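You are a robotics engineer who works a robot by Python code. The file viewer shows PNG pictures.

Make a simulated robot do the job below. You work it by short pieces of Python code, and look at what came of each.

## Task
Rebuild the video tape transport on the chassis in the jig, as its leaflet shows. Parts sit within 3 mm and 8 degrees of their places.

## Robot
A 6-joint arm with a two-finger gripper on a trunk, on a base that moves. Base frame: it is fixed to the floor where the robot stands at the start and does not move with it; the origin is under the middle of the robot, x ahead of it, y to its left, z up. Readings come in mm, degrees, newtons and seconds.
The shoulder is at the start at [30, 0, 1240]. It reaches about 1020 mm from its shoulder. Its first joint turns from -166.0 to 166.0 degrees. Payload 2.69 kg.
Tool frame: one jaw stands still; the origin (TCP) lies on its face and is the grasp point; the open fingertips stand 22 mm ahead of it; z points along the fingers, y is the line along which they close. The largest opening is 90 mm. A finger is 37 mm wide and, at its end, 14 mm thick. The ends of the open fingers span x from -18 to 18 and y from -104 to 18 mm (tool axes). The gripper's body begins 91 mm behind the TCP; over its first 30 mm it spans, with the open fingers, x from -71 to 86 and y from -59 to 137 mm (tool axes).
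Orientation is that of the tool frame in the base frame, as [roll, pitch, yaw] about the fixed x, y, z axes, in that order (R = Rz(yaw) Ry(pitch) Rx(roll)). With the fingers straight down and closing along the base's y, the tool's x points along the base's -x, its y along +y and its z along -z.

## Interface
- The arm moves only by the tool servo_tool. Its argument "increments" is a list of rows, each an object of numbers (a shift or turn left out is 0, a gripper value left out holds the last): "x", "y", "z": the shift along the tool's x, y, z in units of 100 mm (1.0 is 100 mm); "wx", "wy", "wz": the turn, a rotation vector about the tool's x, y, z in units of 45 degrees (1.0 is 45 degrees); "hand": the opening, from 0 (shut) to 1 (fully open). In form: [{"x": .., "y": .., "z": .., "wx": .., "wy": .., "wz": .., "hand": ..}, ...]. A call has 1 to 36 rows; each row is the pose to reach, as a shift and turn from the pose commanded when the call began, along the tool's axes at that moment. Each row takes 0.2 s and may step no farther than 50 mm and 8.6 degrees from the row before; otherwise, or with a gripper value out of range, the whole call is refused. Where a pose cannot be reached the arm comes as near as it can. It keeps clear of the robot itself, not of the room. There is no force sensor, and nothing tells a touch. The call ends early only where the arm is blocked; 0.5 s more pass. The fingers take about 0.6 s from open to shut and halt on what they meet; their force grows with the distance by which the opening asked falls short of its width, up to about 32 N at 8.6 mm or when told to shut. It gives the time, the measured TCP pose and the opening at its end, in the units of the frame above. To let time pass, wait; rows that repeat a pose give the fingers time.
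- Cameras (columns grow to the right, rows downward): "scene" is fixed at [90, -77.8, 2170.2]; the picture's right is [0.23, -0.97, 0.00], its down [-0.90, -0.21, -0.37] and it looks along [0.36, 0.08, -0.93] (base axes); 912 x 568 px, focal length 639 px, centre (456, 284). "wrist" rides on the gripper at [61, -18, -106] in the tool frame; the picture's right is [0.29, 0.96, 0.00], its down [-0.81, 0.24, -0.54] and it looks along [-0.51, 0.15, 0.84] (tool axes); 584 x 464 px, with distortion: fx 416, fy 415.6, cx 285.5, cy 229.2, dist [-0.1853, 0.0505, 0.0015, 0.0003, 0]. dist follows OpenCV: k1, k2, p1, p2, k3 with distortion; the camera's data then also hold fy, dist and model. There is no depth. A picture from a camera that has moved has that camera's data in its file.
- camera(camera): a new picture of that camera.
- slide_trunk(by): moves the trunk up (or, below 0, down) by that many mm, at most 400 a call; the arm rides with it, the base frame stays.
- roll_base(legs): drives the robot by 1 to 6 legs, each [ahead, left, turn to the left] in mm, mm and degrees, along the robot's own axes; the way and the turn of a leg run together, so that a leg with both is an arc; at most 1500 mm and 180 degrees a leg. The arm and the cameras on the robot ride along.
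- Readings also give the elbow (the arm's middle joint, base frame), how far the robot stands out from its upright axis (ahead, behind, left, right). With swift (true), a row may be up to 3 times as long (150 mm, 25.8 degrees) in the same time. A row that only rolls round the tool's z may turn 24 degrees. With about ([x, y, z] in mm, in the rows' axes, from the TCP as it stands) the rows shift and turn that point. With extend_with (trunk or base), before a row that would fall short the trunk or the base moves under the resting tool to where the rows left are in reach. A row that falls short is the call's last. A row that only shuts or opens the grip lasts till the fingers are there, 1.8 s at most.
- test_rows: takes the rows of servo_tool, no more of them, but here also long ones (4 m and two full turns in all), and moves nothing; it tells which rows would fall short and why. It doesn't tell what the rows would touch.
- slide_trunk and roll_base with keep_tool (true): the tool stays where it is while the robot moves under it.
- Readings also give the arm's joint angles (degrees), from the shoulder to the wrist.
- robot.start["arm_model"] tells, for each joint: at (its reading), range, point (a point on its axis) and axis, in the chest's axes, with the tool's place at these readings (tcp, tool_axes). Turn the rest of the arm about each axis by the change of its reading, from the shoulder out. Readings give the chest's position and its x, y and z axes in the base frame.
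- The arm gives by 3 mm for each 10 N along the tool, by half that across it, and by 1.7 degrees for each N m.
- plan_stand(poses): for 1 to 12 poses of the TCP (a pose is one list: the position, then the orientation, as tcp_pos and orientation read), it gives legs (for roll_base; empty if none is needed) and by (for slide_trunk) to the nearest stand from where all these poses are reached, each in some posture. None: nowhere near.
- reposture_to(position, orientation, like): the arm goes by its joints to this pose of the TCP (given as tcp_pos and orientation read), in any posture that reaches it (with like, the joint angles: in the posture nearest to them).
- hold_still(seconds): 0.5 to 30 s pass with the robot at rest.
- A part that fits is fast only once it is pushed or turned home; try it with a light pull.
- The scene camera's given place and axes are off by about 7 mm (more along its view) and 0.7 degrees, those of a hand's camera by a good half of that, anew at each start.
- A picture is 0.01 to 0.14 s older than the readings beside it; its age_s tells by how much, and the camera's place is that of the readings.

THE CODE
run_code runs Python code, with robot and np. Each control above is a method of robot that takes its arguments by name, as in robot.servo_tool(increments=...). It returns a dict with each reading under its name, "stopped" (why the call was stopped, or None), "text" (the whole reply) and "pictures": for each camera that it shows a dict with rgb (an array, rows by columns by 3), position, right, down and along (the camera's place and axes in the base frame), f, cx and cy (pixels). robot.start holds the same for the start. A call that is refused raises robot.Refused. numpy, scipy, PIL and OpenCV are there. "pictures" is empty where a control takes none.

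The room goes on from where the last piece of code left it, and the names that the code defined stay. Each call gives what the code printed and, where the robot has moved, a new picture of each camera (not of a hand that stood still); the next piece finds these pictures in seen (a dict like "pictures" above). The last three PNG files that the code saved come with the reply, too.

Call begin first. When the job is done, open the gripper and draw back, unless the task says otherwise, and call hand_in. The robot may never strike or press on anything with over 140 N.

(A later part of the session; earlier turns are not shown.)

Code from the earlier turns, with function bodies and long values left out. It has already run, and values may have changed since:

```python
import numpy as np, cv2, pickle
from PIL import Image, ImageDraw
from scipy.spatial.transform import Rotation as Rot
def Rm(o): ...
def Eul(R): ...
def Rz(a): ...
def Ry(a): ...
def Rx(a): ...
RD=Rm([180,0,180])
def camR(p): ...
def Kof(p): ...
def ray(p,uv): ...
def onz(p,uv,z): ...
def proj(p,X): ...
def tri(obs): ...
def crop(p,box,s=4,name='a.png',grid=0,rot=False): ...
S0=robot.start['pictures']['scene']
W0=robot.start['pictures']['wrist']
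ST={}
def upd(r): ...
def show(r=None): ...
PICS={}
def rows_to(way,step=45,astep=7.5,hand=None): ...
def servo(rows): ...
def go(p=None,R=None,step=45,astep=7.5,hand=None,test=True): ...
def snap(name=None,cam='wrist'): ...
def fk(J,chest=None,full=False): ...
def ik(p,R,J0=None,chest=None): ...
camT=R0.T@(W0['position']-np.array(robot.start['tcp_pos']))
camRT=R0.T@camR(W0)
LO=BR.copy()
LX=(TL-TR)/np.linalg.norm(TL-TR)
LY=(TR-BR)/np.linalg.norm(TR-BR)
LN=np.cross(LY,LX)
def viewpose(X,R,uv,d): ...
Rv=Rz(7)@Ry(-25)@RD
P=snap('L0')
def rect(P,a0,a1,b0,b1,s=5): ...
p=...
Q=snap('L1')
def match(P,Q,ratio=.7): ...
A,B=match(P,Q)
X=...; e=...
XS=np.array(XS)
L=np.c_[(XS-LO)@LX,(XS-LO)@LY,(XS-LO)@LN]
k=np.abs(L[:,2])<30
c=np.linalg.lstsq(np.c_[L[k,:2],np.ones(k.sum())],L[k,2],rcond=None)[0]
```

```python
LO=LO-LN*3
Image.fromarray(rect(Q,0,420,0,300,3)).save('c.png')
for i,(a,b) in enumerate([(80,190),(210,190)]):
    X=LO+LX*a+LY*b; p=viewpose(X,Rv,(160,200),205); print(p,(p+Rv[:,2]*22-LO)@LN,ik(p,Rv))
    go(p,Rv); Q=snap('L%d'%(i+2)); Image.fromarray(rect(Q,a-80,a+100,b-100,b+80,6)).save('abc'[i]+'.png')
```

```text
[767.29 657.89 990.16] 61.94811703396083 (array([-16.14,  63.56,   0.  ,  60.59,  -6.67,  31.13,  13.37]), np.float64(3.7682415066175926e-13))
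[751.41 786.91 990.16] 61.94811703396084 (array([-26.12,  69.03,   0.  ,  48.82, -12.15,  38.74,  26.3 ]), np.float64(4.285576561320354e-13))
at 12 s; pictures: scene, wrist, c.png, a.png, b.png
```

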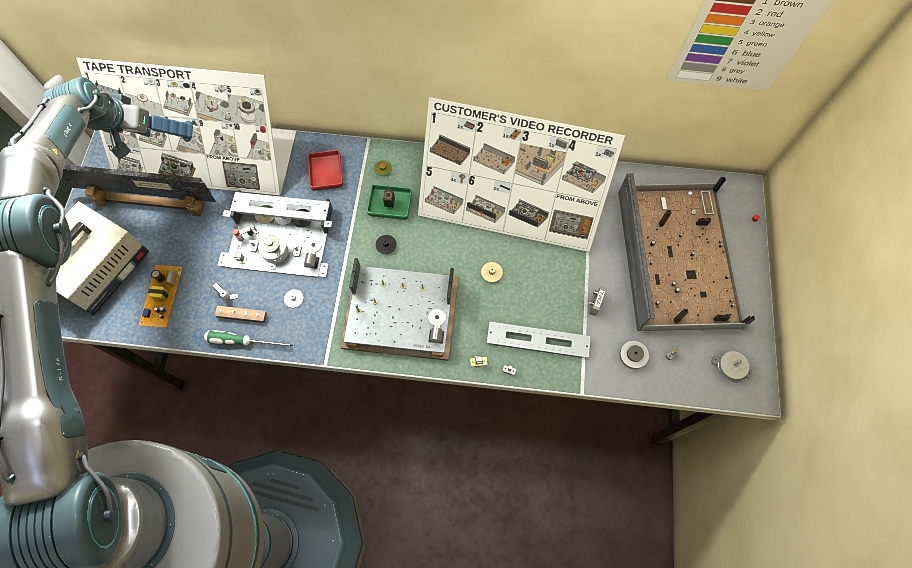

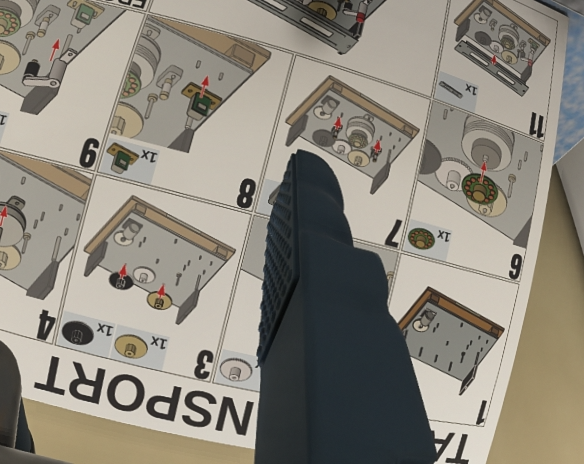

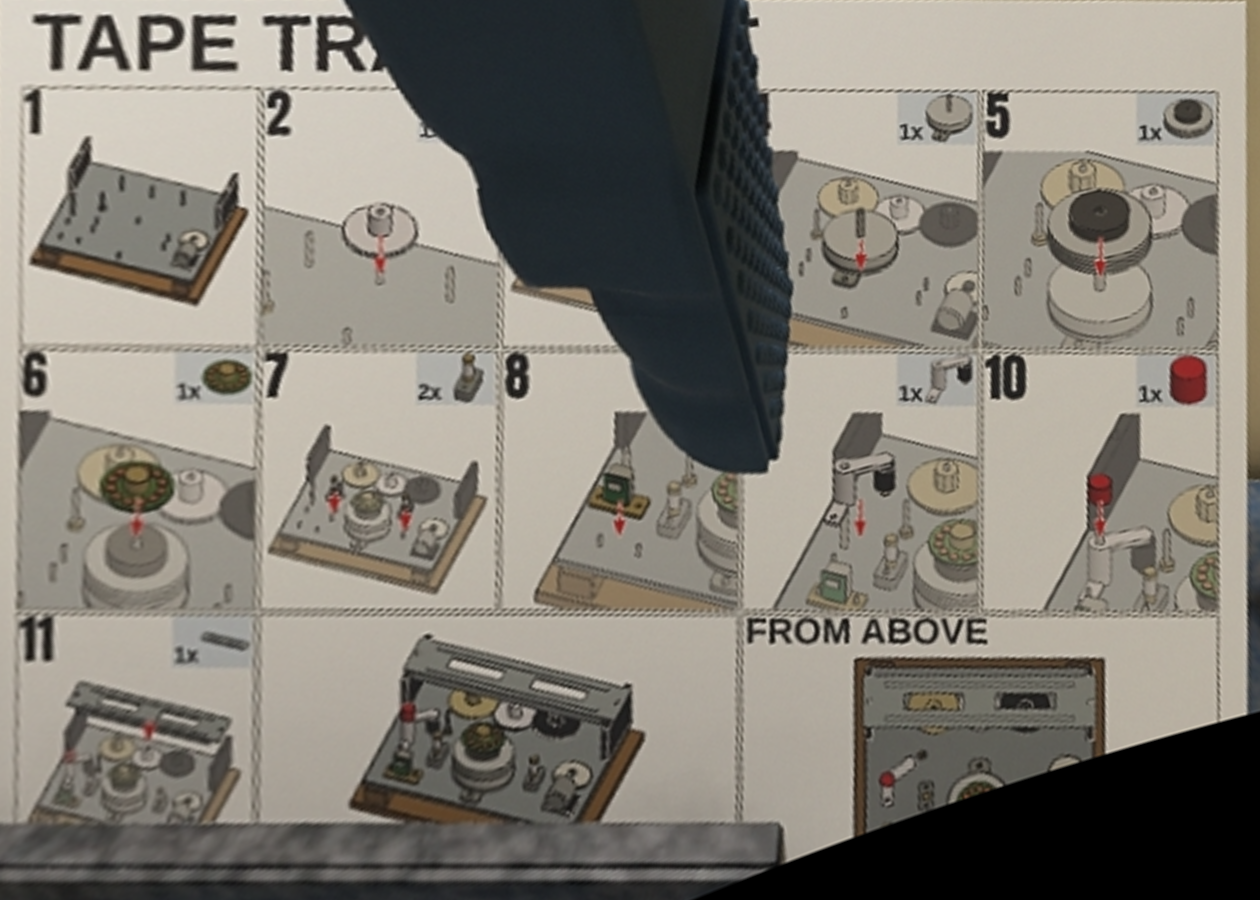

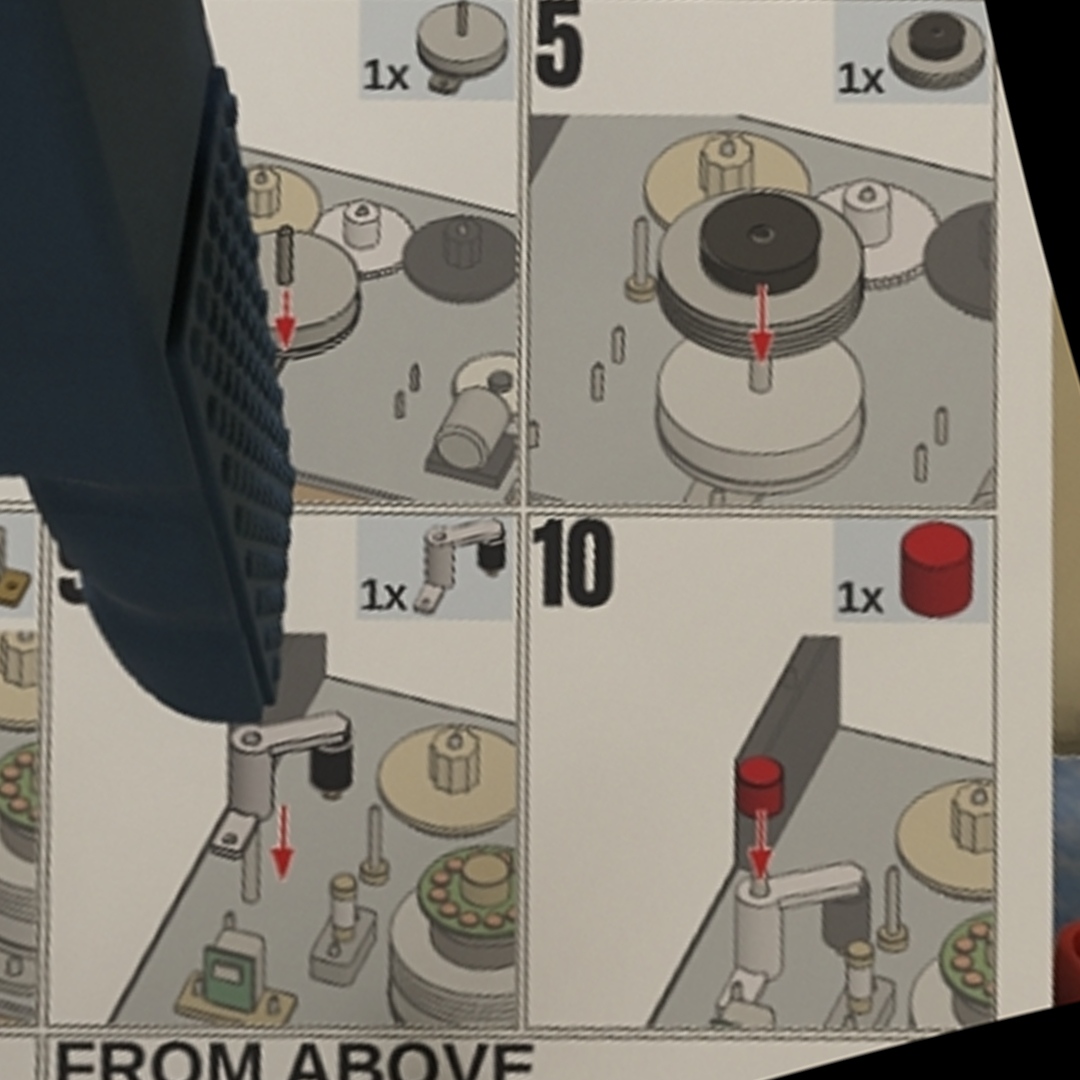

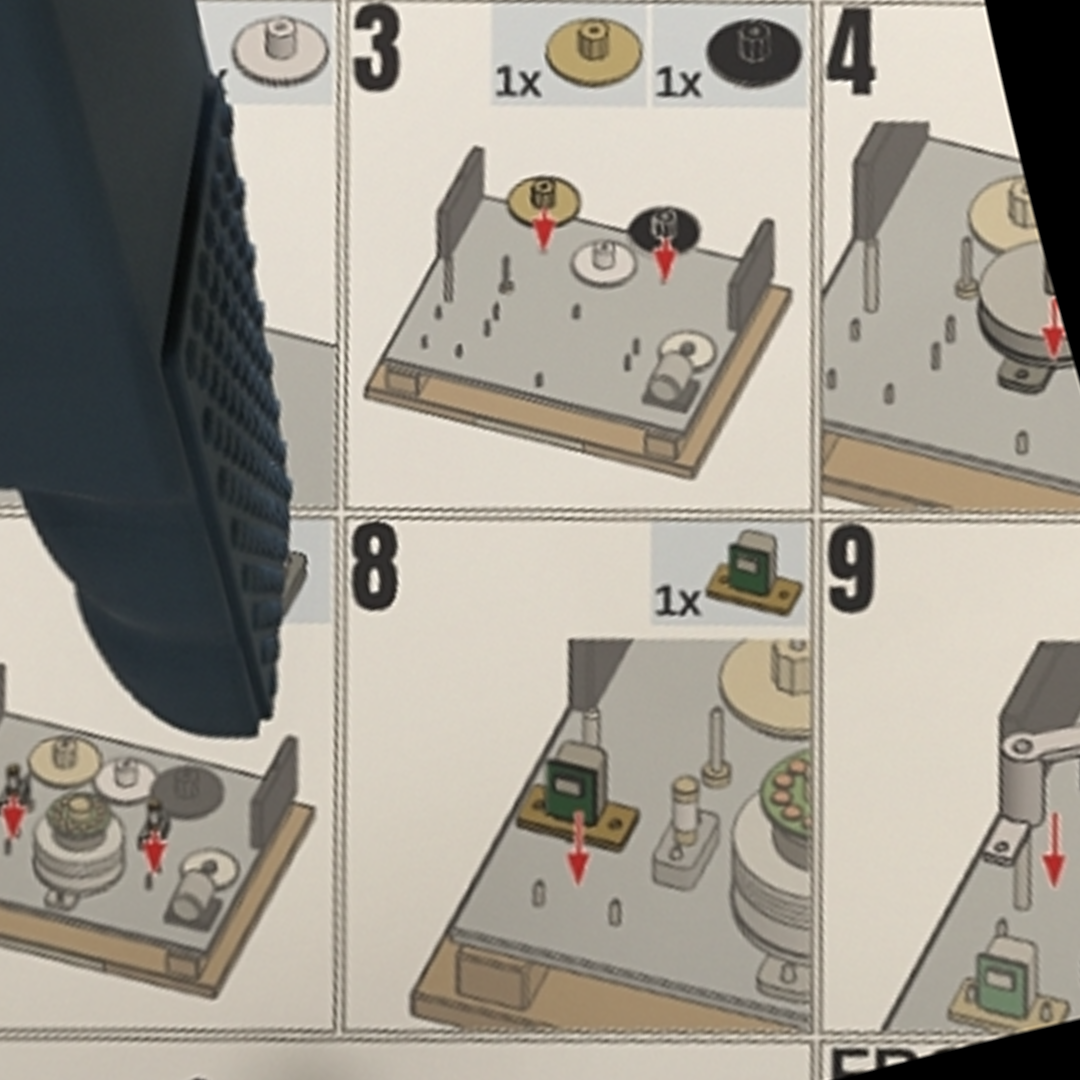

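```python
Image.fromarray(rect(Q,230,420,0,190,6)).save('a.png')
Rv2=Rz(7)@Ry(-10)@RD
X=LO+LX*85+LY*50; p=viewpose(X,Rv2,(170,130),215); print(p,(p+Rv2[:,2]*22-LO)@LN,ik(p,Rv2))
X2=LO+LX*250+LY*60; p2=viewpose(X2,Rv2,(220,90),255); print(p2,(p2+Rv2[:,2]*22-LO)@LN,ik(p2,Rv2))
X3=LO+LX*130+LY*220; p3=viewpose(X3,Rv,(160,180),195); print(p3,(p3+Rv[:,2]*22-LO)@LN,ik(p3,Rv))
go(p3,Rv);Q=snap('L4');Image.fromarray(rect(Q,70,190,170,290,8)).save('b.png')
```

```text
[731.99 663.97 912.76] 57.35271264309126 (array([-16.64,  74.25,   0.  ,  47.33,  -1.87,  48.39,  10.01]), np.float64(5.080769227629581e-13))
[722.82 813.18 971.79] 78.63277600064075 (array([-27.33,  86.7 ,   0.  ,  11.61,  -3.4 ,  71.84,  20.35]), np.float64(2.270274440008693))
[ 789.31  711.6  1017.84] 50.95836684575056 (array([-19.62,  68.75,   0.  ,  44.91,  -7.29,  41.88,  16.27]), np.float64(1.0790385833765242e-12))
at 13 s; pictures: scene, wrist, a.png, b.png
```

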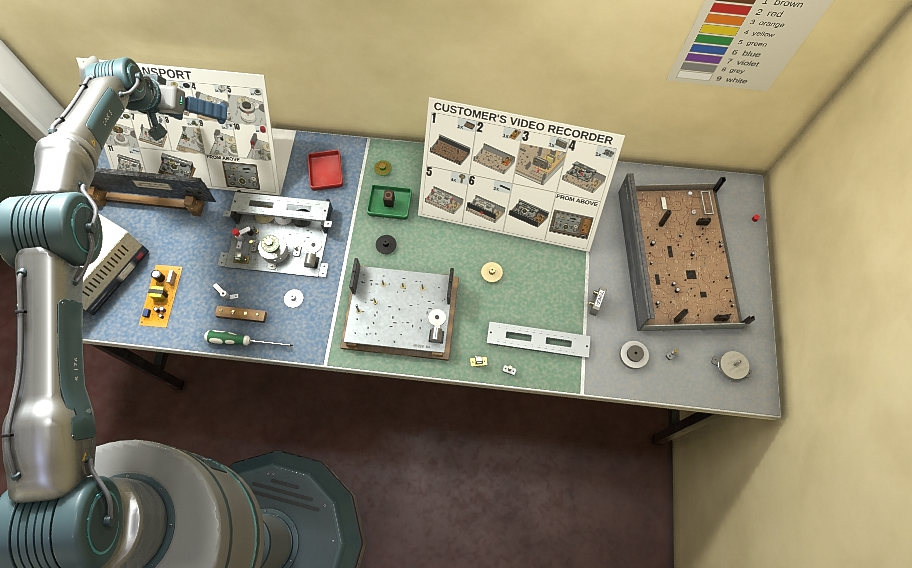

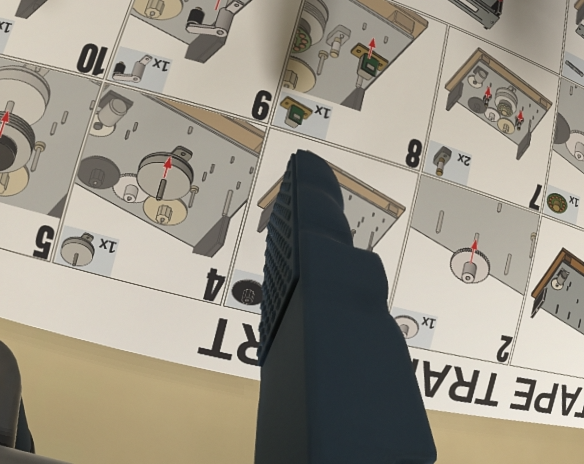

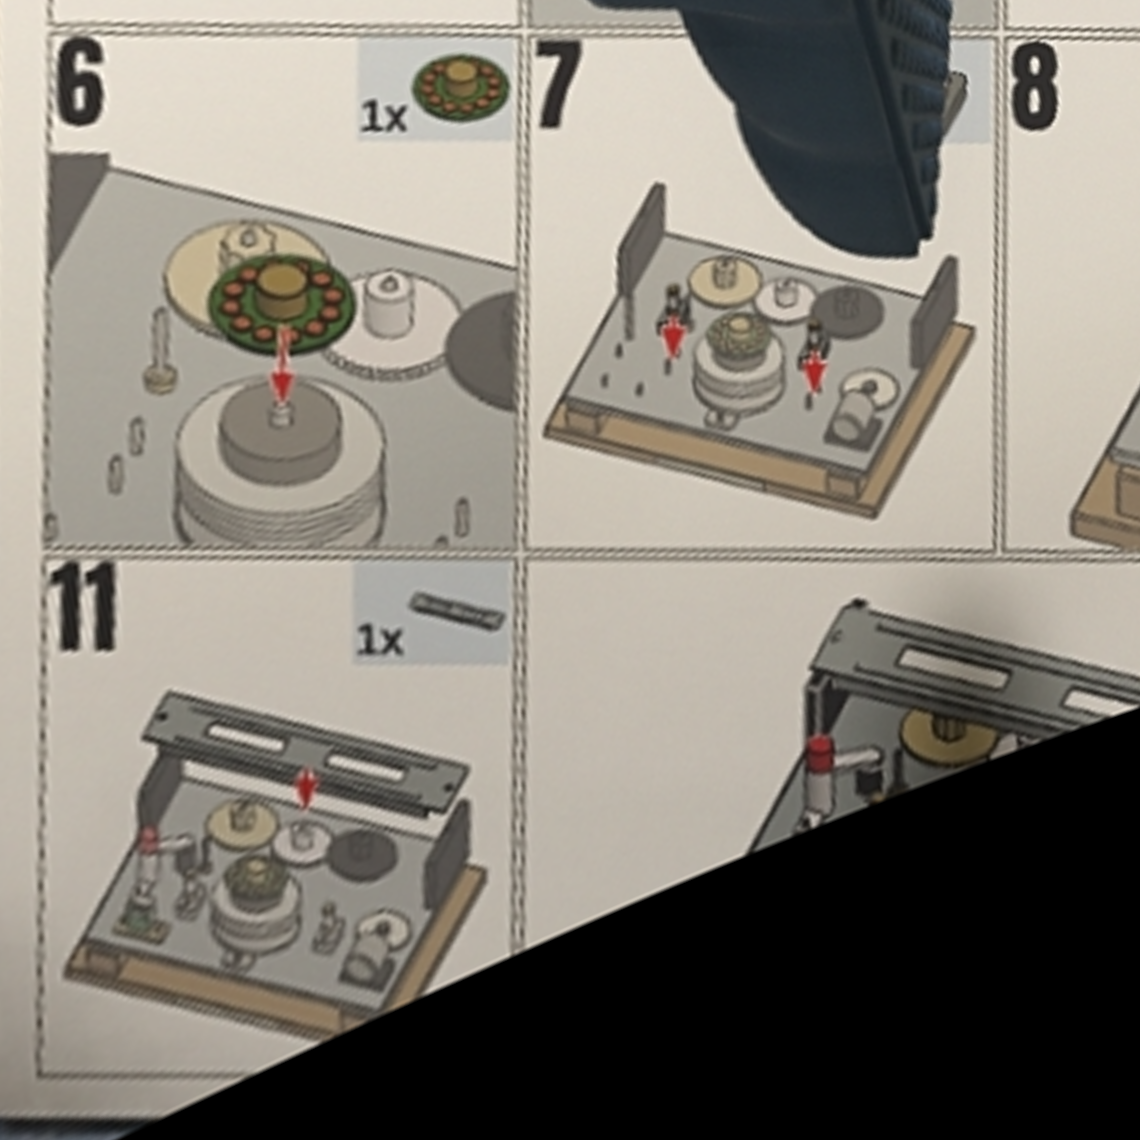

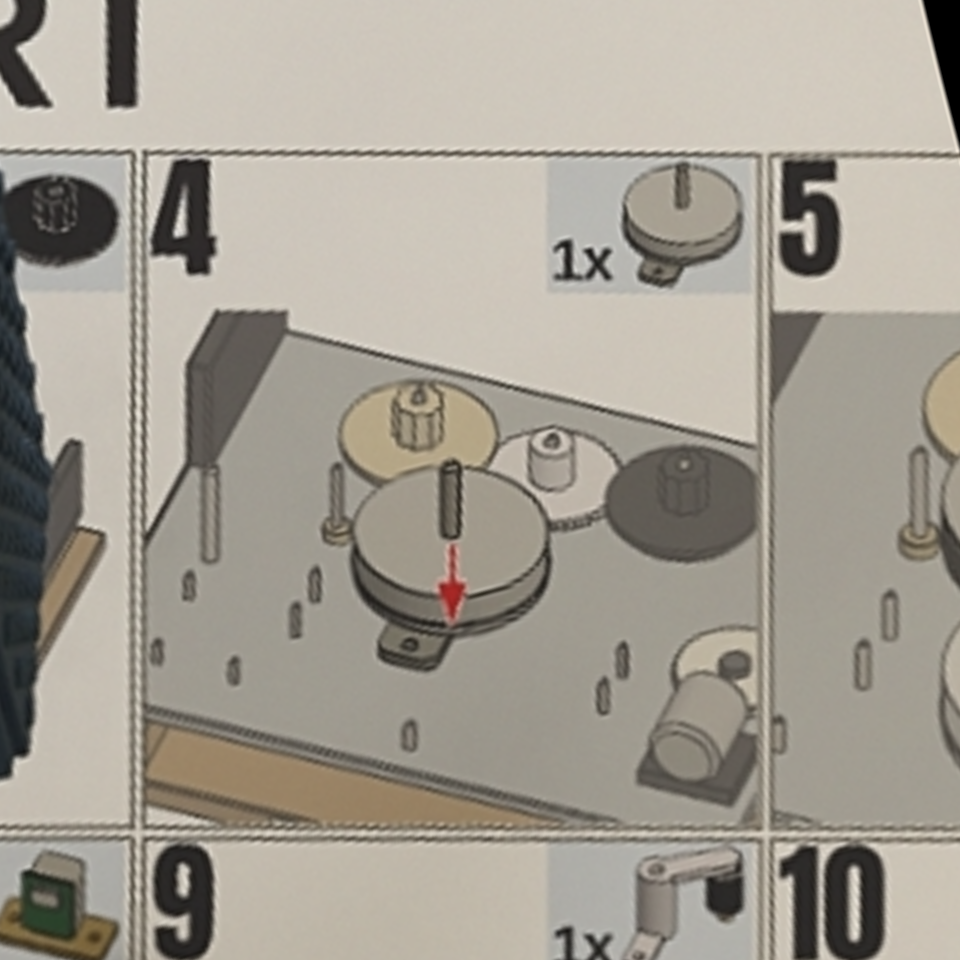

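```python
Rv2=Rz(7)@Ry(-10)@RD
go([745,660,1000],Rv2); go([740,660,945],Rv2); Q=snap('L5'); Image.fromarray(rect(Q,10,150,0,100,9)).save('a.png'); Image.fromarray(rect(Q,150,330,0,100,7)).save('b.png')
```

```text
at 15 s; pictures: scene, wrist, a.png, b.png
```

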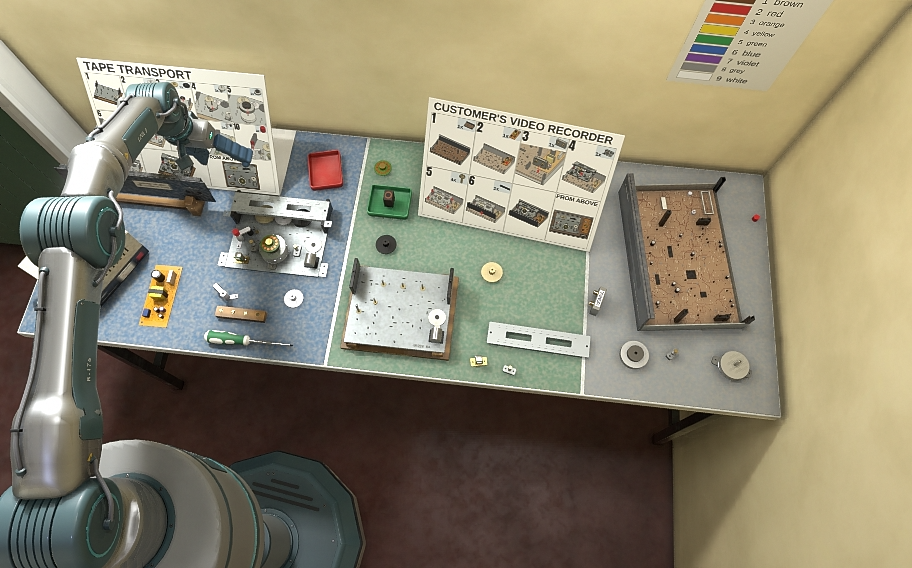

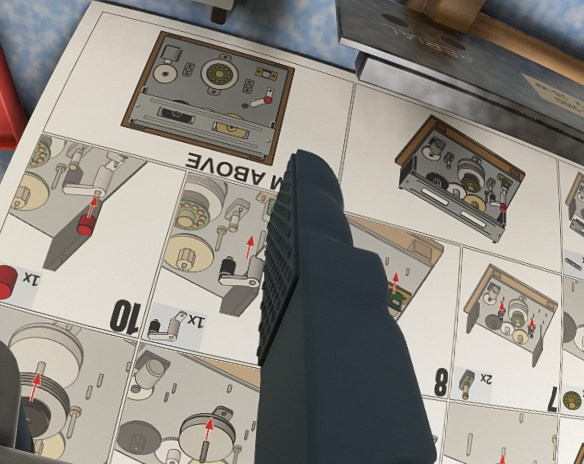

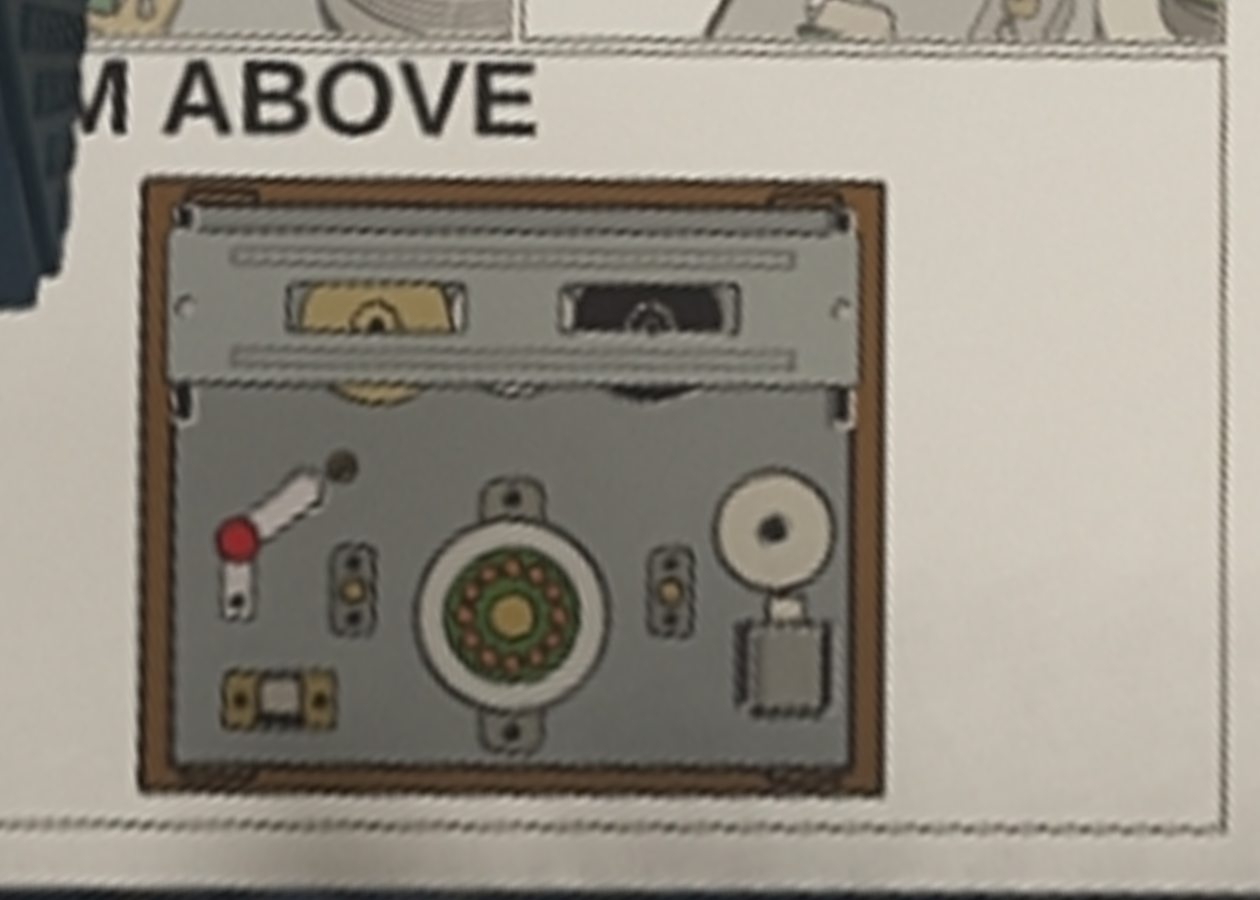

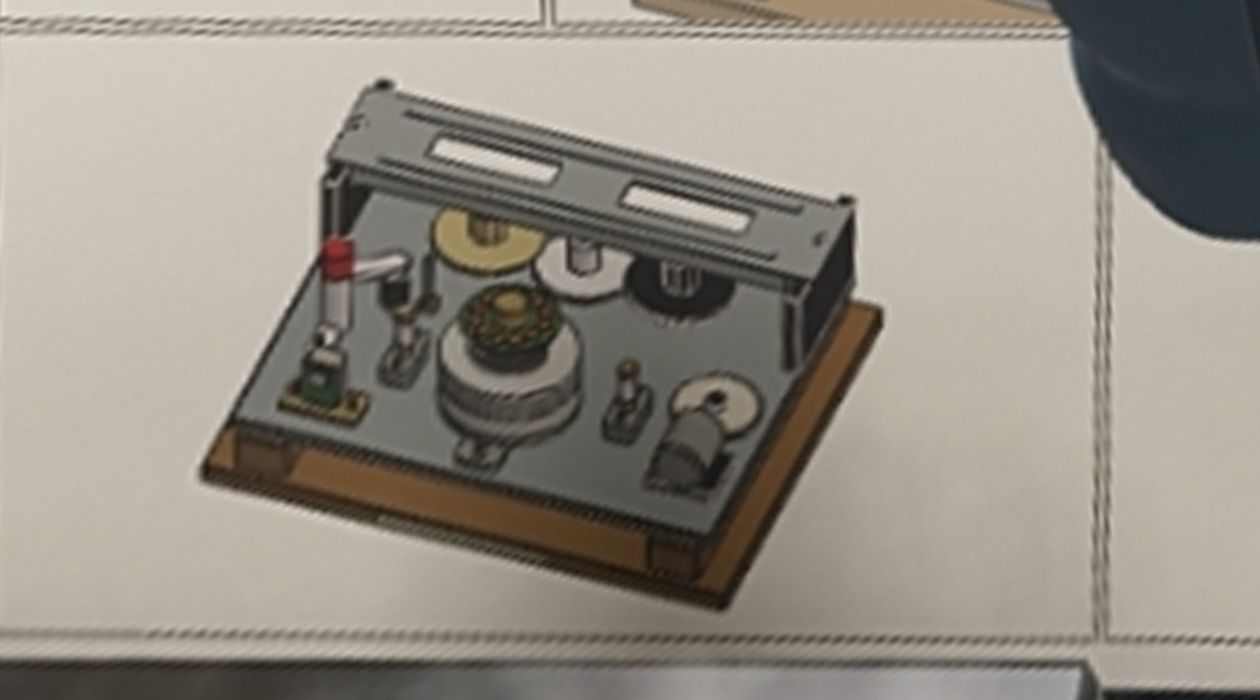

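```python
go([700,650,1030],Rv2); go([520,600,1000],RD)
p=viewpose([478,560,795],RD,(200,110),220); print(p); go(p,RD); Q=snap('pa0'); crop(Q,(80,20,320,200),5,'a.png',rot=True)
```

```text
[470.46 603.28 896.19]
at 19 s; pictures: scene, wrist, a.png
```

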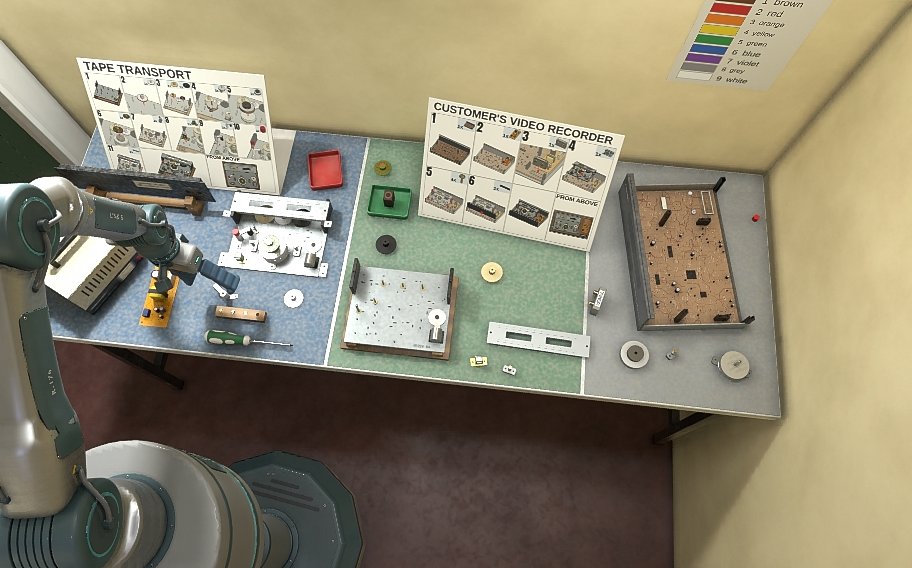

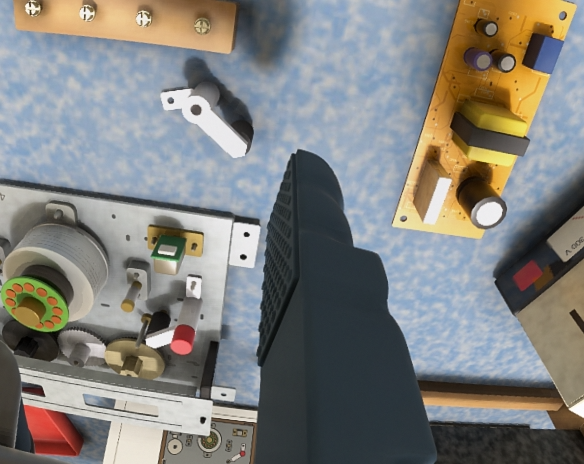

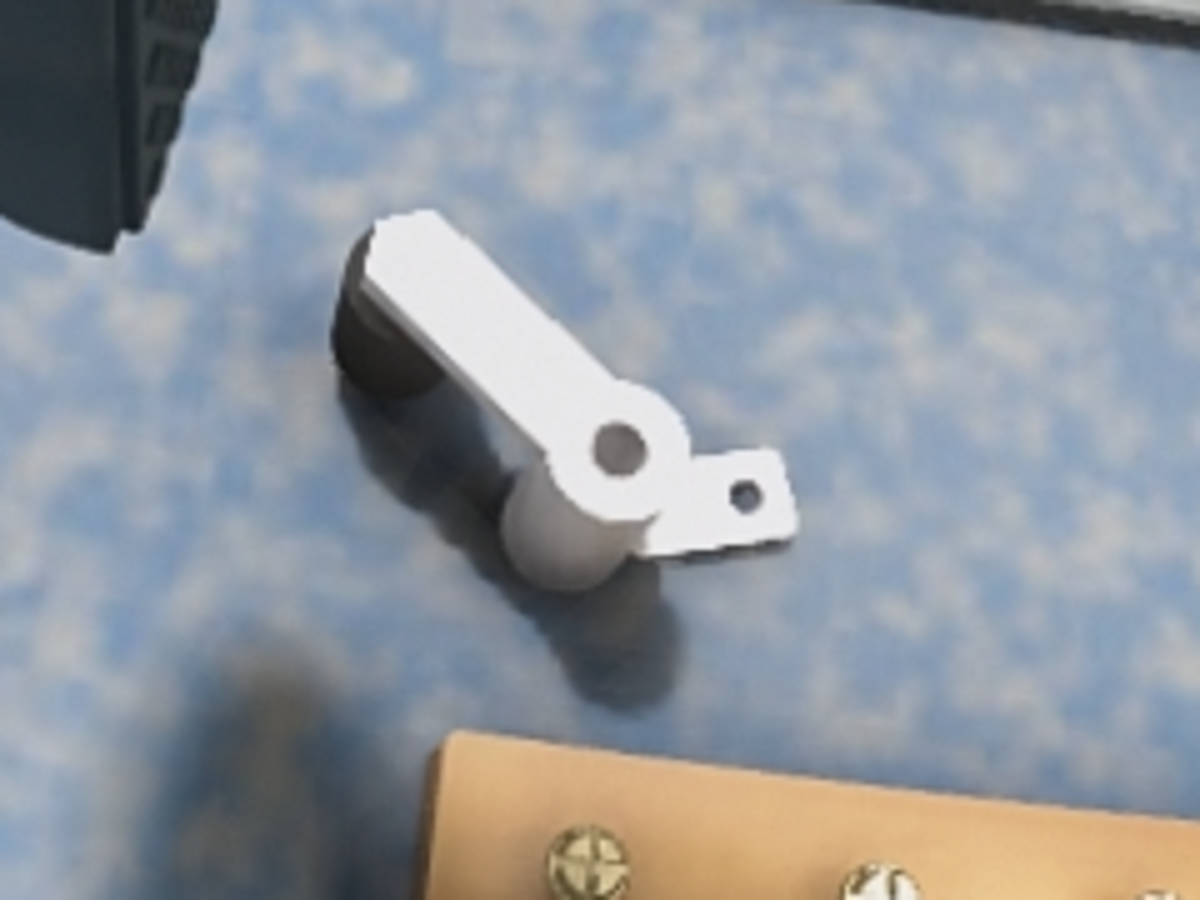

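```python
go([470,560,980],RD)
C=np.array([570,470,800.]); plan=[]
for yaw,tx,ty,uv,d in [(0,0,0,(150,150),260),(0,0,20,(150,200),270),(0,0,-20,(180,120),280),(40,0,0,(150,150),270),(80,0,10,(170,170),270),(120,0,0,(150,150),270),(40,15,0,(420,100),290),(-40,0,0,(150,150),270),(-80,0,10,(170,170),270),(-110,0,0,(150,150),270),(-40,-15,0,(420,100),290)]:
    R=Rz(yaw)@Ry(ty)@Rx(tx)@RD; p=viewpose(C,R,uv,d); plan.append((p,R)); print(yaw,p,p+R@[0,-100,22],ik(p,R))
```

```text
0 [522.7  540.62 924.06] [522.7  440.62 902.06] (array([ -9.53,  49.78,   0.  , 101.47,   0.25,  28.65,   8.55]), np.float64(3.293427481339065e-13))
0 [536.88 535.22 939.35] [529.36 435.22 918.68] (array([-7.76, 58.52,  0.  , 80.05,  2.86, 61.23,  5.16]), np.float64(4.570147326634584e-13))
0 [484.77 530.84 932.02] [492.29 430.84 911.34] (array([-10.67,  42.8 ,   0.  , 123.67,  27.46,  -7.09, -17.92]), np.float64(3.690038159994304e-13))
40 [483.87 492.53 932.91] [548.15 415.93 910.91] (array([ -4.82,  45.41,   0.  , 110.43,   0.32,  24.08, -36.24]), np.float64(3.640973211986906e-12))
80 [506.61 443.55 939.78] [604.43 422.42 918.12] (array([ -3.71,  47.22,   0.  , 104.78, -18.62,  31.54, -60.85]), np.float64(3.537556303073296e-13))
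120 [532.86 389.09 932.91] [619.46 439.09 910.91] (array([   6.21,   49.44,    0.  ,  100.1 ,    0.28,   30.4 , -127.22]), np.float64(2.555948973356336e-13))
40 [666.44 388.16 933.69] [724.87 318.53 886.55] (array([  8.29,  71.83,   0.  ,  50.22,  10.57,  69.67, -53.77]), np.float64(3.559253306305044e-13))
-40 [577.23 558.73 932.91] [512.95 482.13 910.91] (array([-10.43,  53.82,   0.  ,  89.37,   0.2 ,  36.71,  49.51]), np.float64(2.2180617259682737e-13))
-80 [620.52 516.53 939.78] [521.38 502.93 918.12] (array([-2.44, 57.96,  0.  , 79.1 , 14.19, 45.22, 71.44]), np.float64(3.206621382020719e-13))
-110 [655.85 493.55 932.91] [561.89 527.75 910.91] (array([ -3.87,  61.8 ,   0.  ,  71.01,   0.18,  47.11, 112.98]), np.float64(3.669977212277934e-13))
-40 [559.86 424.81 978.12] [494.11 346.46 982.75] (array([ -2.16,  51.48,   0.  ,  86.85, -14.  ,  52.48,  50.99]), np.float64(2.8848990142299926e-13))
at 21 s; pictures: scene, wrist
```

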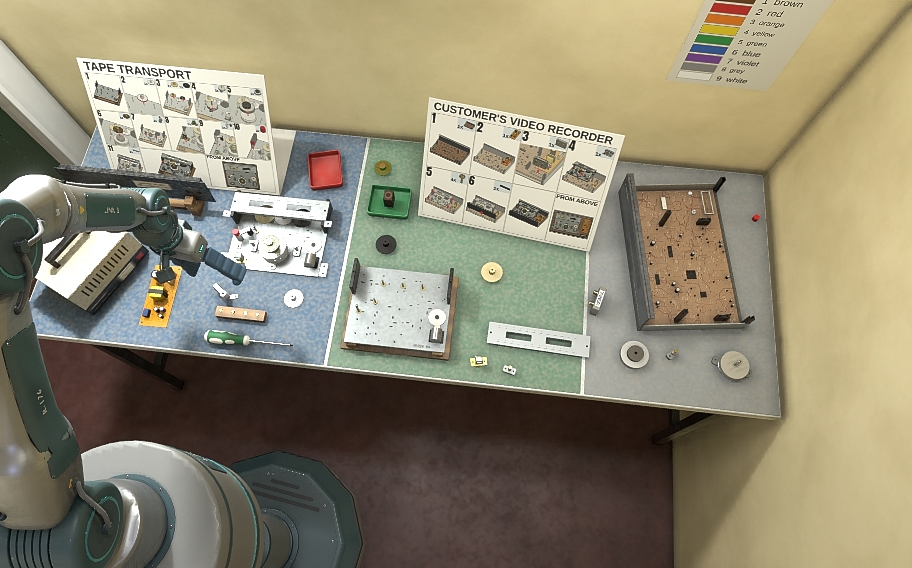

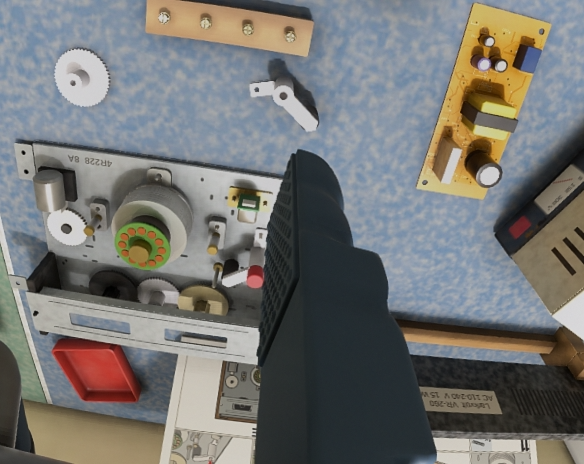

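```python
plan[2]=(viewpose(C,Rz(0)@Rx(-15)@Ry(-8)@RD,(180,120),280),Rz(0)@Rx(-15)@Ry(-8)@RD)
plan[6]=(plan[6][0]+[-30,0,25],plan[6][1])
for i,(p,R) in enumerate(plan):
    go(p,R); robot.hold_still(seconds=0.5); Q=snap('c%d'%i); print(i,ST['p']-p,np.degrees(Rot.from_matrix(R.T@ST['R']).as_rotvec()))
def sheet(names,cols=3,s=1,name='a.png'):
    ims=[PICS[n]['rgb'] if isinstance(n,str) else n for n in names]
    while len(ims)%cols: ims.append(np.zeros_like(ims[0]))
    M=np.vstack([np.hstack(ims[i:i+cols]) for i in range(0,len(ims),cols)])
    Image.fromarray(cv2.resize(M,None,fx=s,fy=s,interpolation=cv2.INTER_CUBIC if s>1 else cv2.INTER_AREA)).save(name)
sheet(['c%d'%i for i in range(6)]); sheet(['c%d'%i for i in range(6,11)],name='b.png')
```

```text
0 [ 0.1   1.08 -1.56] [-0.2  0.1 -0.1]
1 [ 0.92  1.58 -0.85] [-0.07  0.    0.19]
2 [ 1.02 -0.17 -1.1 ] [-0.26 -0.1  -0.09]
3 [ 0.53 -0.73  0.89] [ 0.1 -0.1 -0.1]
4 [-1.51  1.95 -1.58] [-0.12  0.2   0.1 ]
5 [ 0.54 -2.19  2.49] [-0.2 -0.4 -0.4]
6 [-0.14 -0.46  0.21] [ 0.1  -0.24  0.14]
7 [ 1.47  0.77 -1.71] [ 0.1 -0.1  0.3]
8 [-1.02  0.37  0.32] [-0.02  0.1   0.1 ]
9 [ 0.75 -1.25 -0.71] [ 0.1 -0.1  0. ]
10 [-0.46  0.89  1.78] [-0.1  -0.35 -0.53]
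at 46 s; pictures: scene, wrist, a.png, b.png
```

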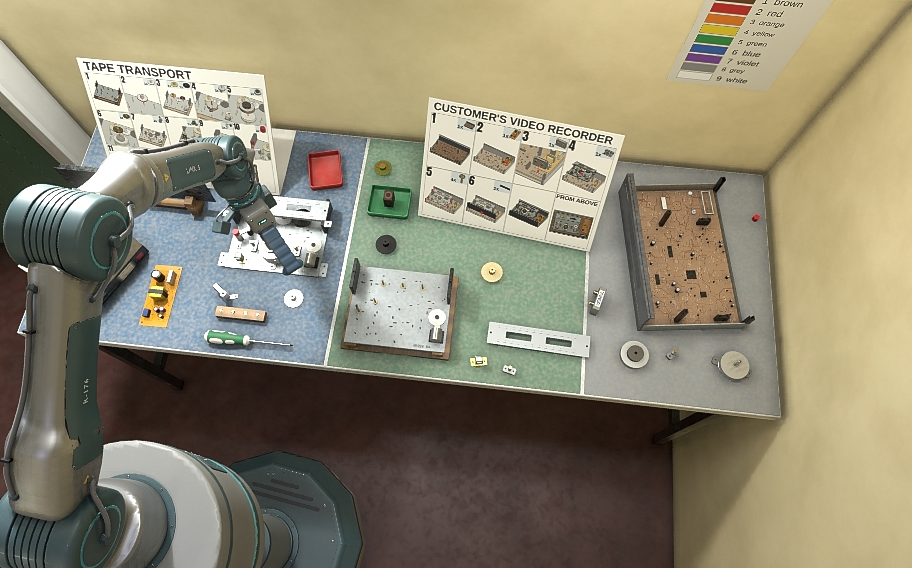

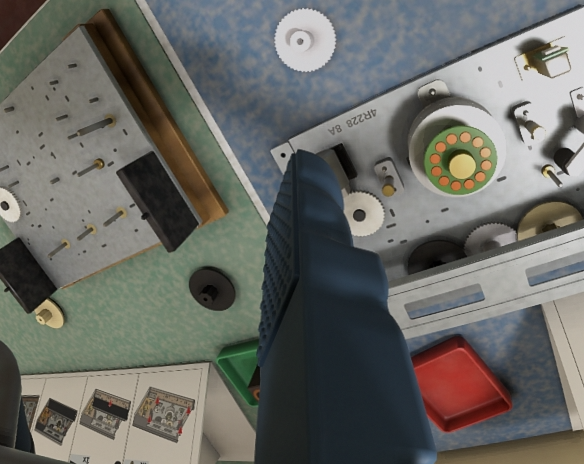

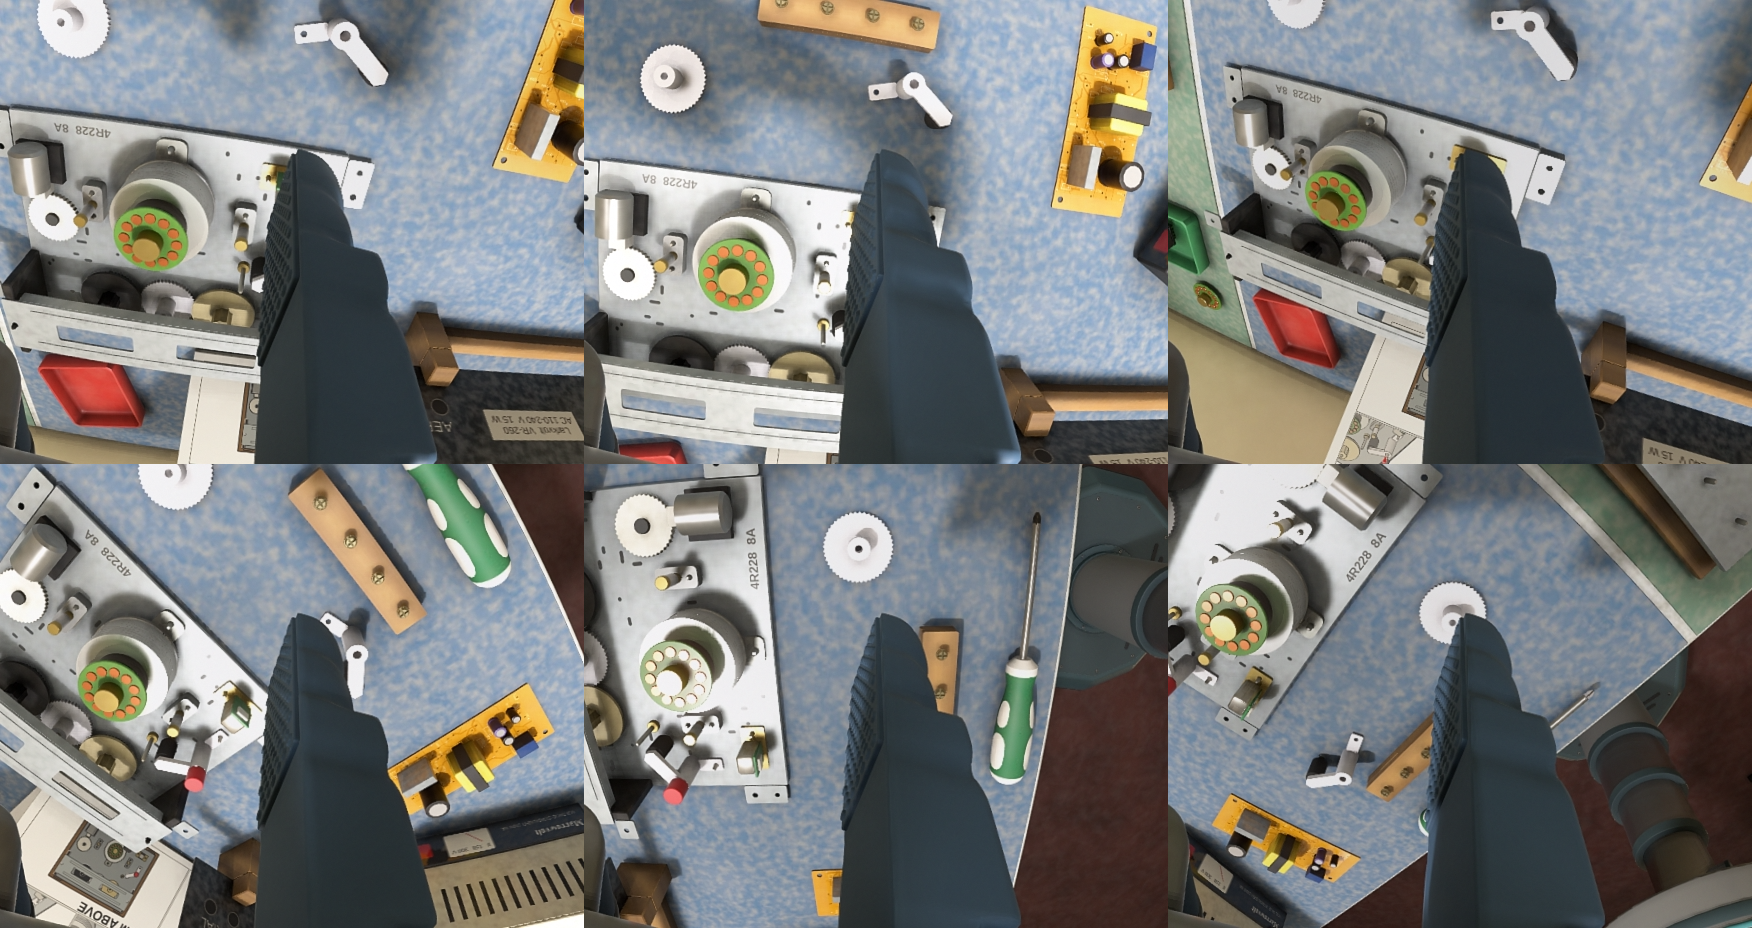

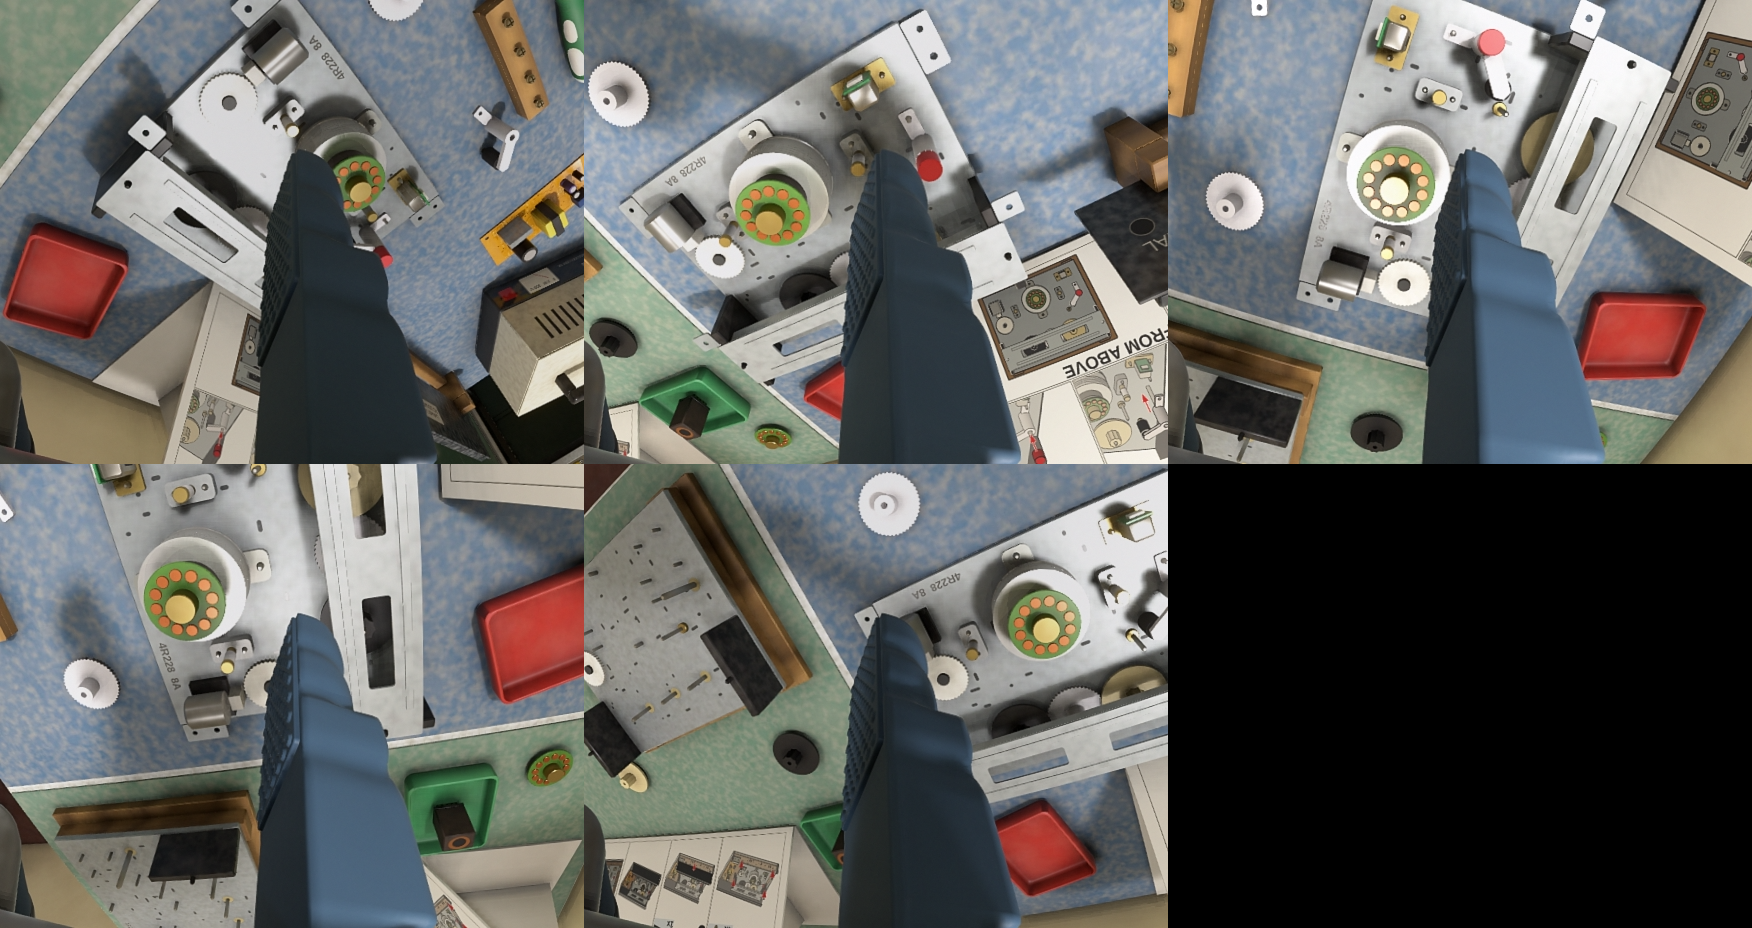

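```python
ba=r'''
from scipy.sparse import lil_matrix
from scipy.spatial import cKDTree
MASK=np.full((464,584),255,np.uint8)
cv2.fillPoly(MASK,[np.array([(290,143),(322,147),(346,180),(360,240),(386,250),(397,305),(425,380),(445,464),(248,464),(252,350),(258,240),(275,180)])],0)
cv2.fillPoly(MASK,[np.array([(0,330),(20,345),(42,464),(0,464)])],0)
HE=dict(t=camT.copy(),R=Rot.from_matrix(camRT).as_matrix())
def cam_from(p,tcp=None,R=None):
    q=dict(p); tcp=p['tcp'] if tcp is None else tcp; R=p['R'] if R is None else R
    q['position']=tcp+R@HE['t']; M=R@HE['R']; q['right'],q['down'],q['along']=M.T
    return q
def ortho(p,box,z,s=2,mask=False,interp=cv2.INTER_CUBIC):
    x0,x1,y0,y1=box
    Y,X=np.meshgrid(y1-np.arange(int((y1-y0)*s))/s,x1-np.arange(int((x1-x0)*s))/s)
    P3=np.c_[X.ravel(),Y.ravel(),np.full(X.size,z)]
    uv=proj(p,P3); c=(P3-p['position'])@camR(p)
    uv[(c[:,2]<10)|(np.hypot(c[:,0],c[:,1])>1.15*c[:,2])]=-100
    uv=uv.reshape(X.shape+(2,)).astype('float32')
    im=cv2.remap(p['rgb'],uv[...,0],uv[...,1],interp)
    if mask: return im,cv2.remap(MASK,uv[...,0],uv[...,1],cv2.INTER_NEAREST),uv
    return im
def feats(p,box,z,s=1.5):
    im,m,uv=ortho(p,box,z,s,True)
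    g=cv2.cvtColor(im,cv2.COLOR_RGB2GRAY).astype('float32')+8
    g=np.log(g); g=np.clip(128+500*(cv2.GaussianBlur(g,(0,0),.8)-cv2.GaussianBlur(g,(0,0),12)),0,255).astype('uint8')
    m=cv2.erode(m,np.ones((15,15),np.uint8))
    sf=cv2.SIFT_create(contrastThreshold=.03); k=sf.detect(g,m)
    seen_=set(); kk=[]
    for a in k:
        key=(round(a.pt[0],1),round(a.pt[1],1))
        if key in seen_ or a.size>14: continue
        seen_.add(key); a.angle=0; kk.append(a)
    k,d=sf.compute(g,kk)
    pt=np.array([a.pt for a in k])-.25
    X=np.c_[box[1]-pt[:,1]/s,box[3]-pt[:,0]/s,np.full(len(pt),z)]
    return X,proj(p,X),d/np.linalg.norm(d,axis=1)[:,None]
def pairmatch(F,G,rad=15,tol=1.5):
    D=np.linalg.norm(F[0][:,None,:2]-G[0][None,:,:2],axis=2); S=F[2]@G[2].T; S[D>rad]=0
    j=S.argmax(1); i=np.arange(len(j)); ok=(S[i,j]>.9)&(S.argmax(0)[j]==i); i=i[ok]; j=j[ok]
    if len(i)<15: return []
    H,inl=cv2.findHomography(F[0][i,:2],G[0][j,:2],cv2.RANSAC,tol)
    if H is None or inl.sum()<15: return []
    inl=inl.ravel()>0
    return list(zip(i[inl],j[inl]))
def tracks(FS):
    par={}
    def f(a):
        while par.setdefault(a,a)!=a: a=par[a]
        return a
    for a in range(len(FS)):
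        for b in range(a):
            for i,j in pairmatch(FS[a],FS[b]): par[f((a,i))]=f((b,j))
    T={}
    for k in list(par): T.setdefault(f(k),[]).append(k)
    return [t for t in T.values() if len(set(a for a,_ in t))==len(t)]
def projc(c,p=None):
    x=c[:,0]/c[:,2]; y=c[:,1]/c[:,2]; k1,k2,p1,p2,k3=W0['dist']; r2=x*x+y*y; g=1+k1*r2+k2*r2*r2
    return np.c_[416*(x*g+2*p1*x*y+p2*(r2+2*x*x))+285.5,415.6*(y*g+p1*(r2+2*y*y)+2*p2*x*y)+229.2]
'''
exec(ba)
names=['c%d'%i for i in range(11)]+['pa0']
box=(330,900,200,780)
FS=[feats(cam_from(PICS[n]),box,783) for n in names]; print([len(f[0]) for f in FS])
TR_=tracks(FS); print(len(TR_),np.bincount([len(t) for t in TR_]),np.bincount([a for t in TR_ for a,_ in t]))
sheet([ortho(cam_from(PICS[n]),box,783,1) for n in names[:6]])
```

```text
[1865, 1839, 2108, 2172, 1717, 2129, 2456, 2432, 1807, 1918, 1659, 1702]
2458 [   0    0 1175  445  341  239  131   40   36   22   17   12] [ 772  860  765  520  656  999 1001  520  601  553  483  368]
at 46 s; pictures: a.png
```

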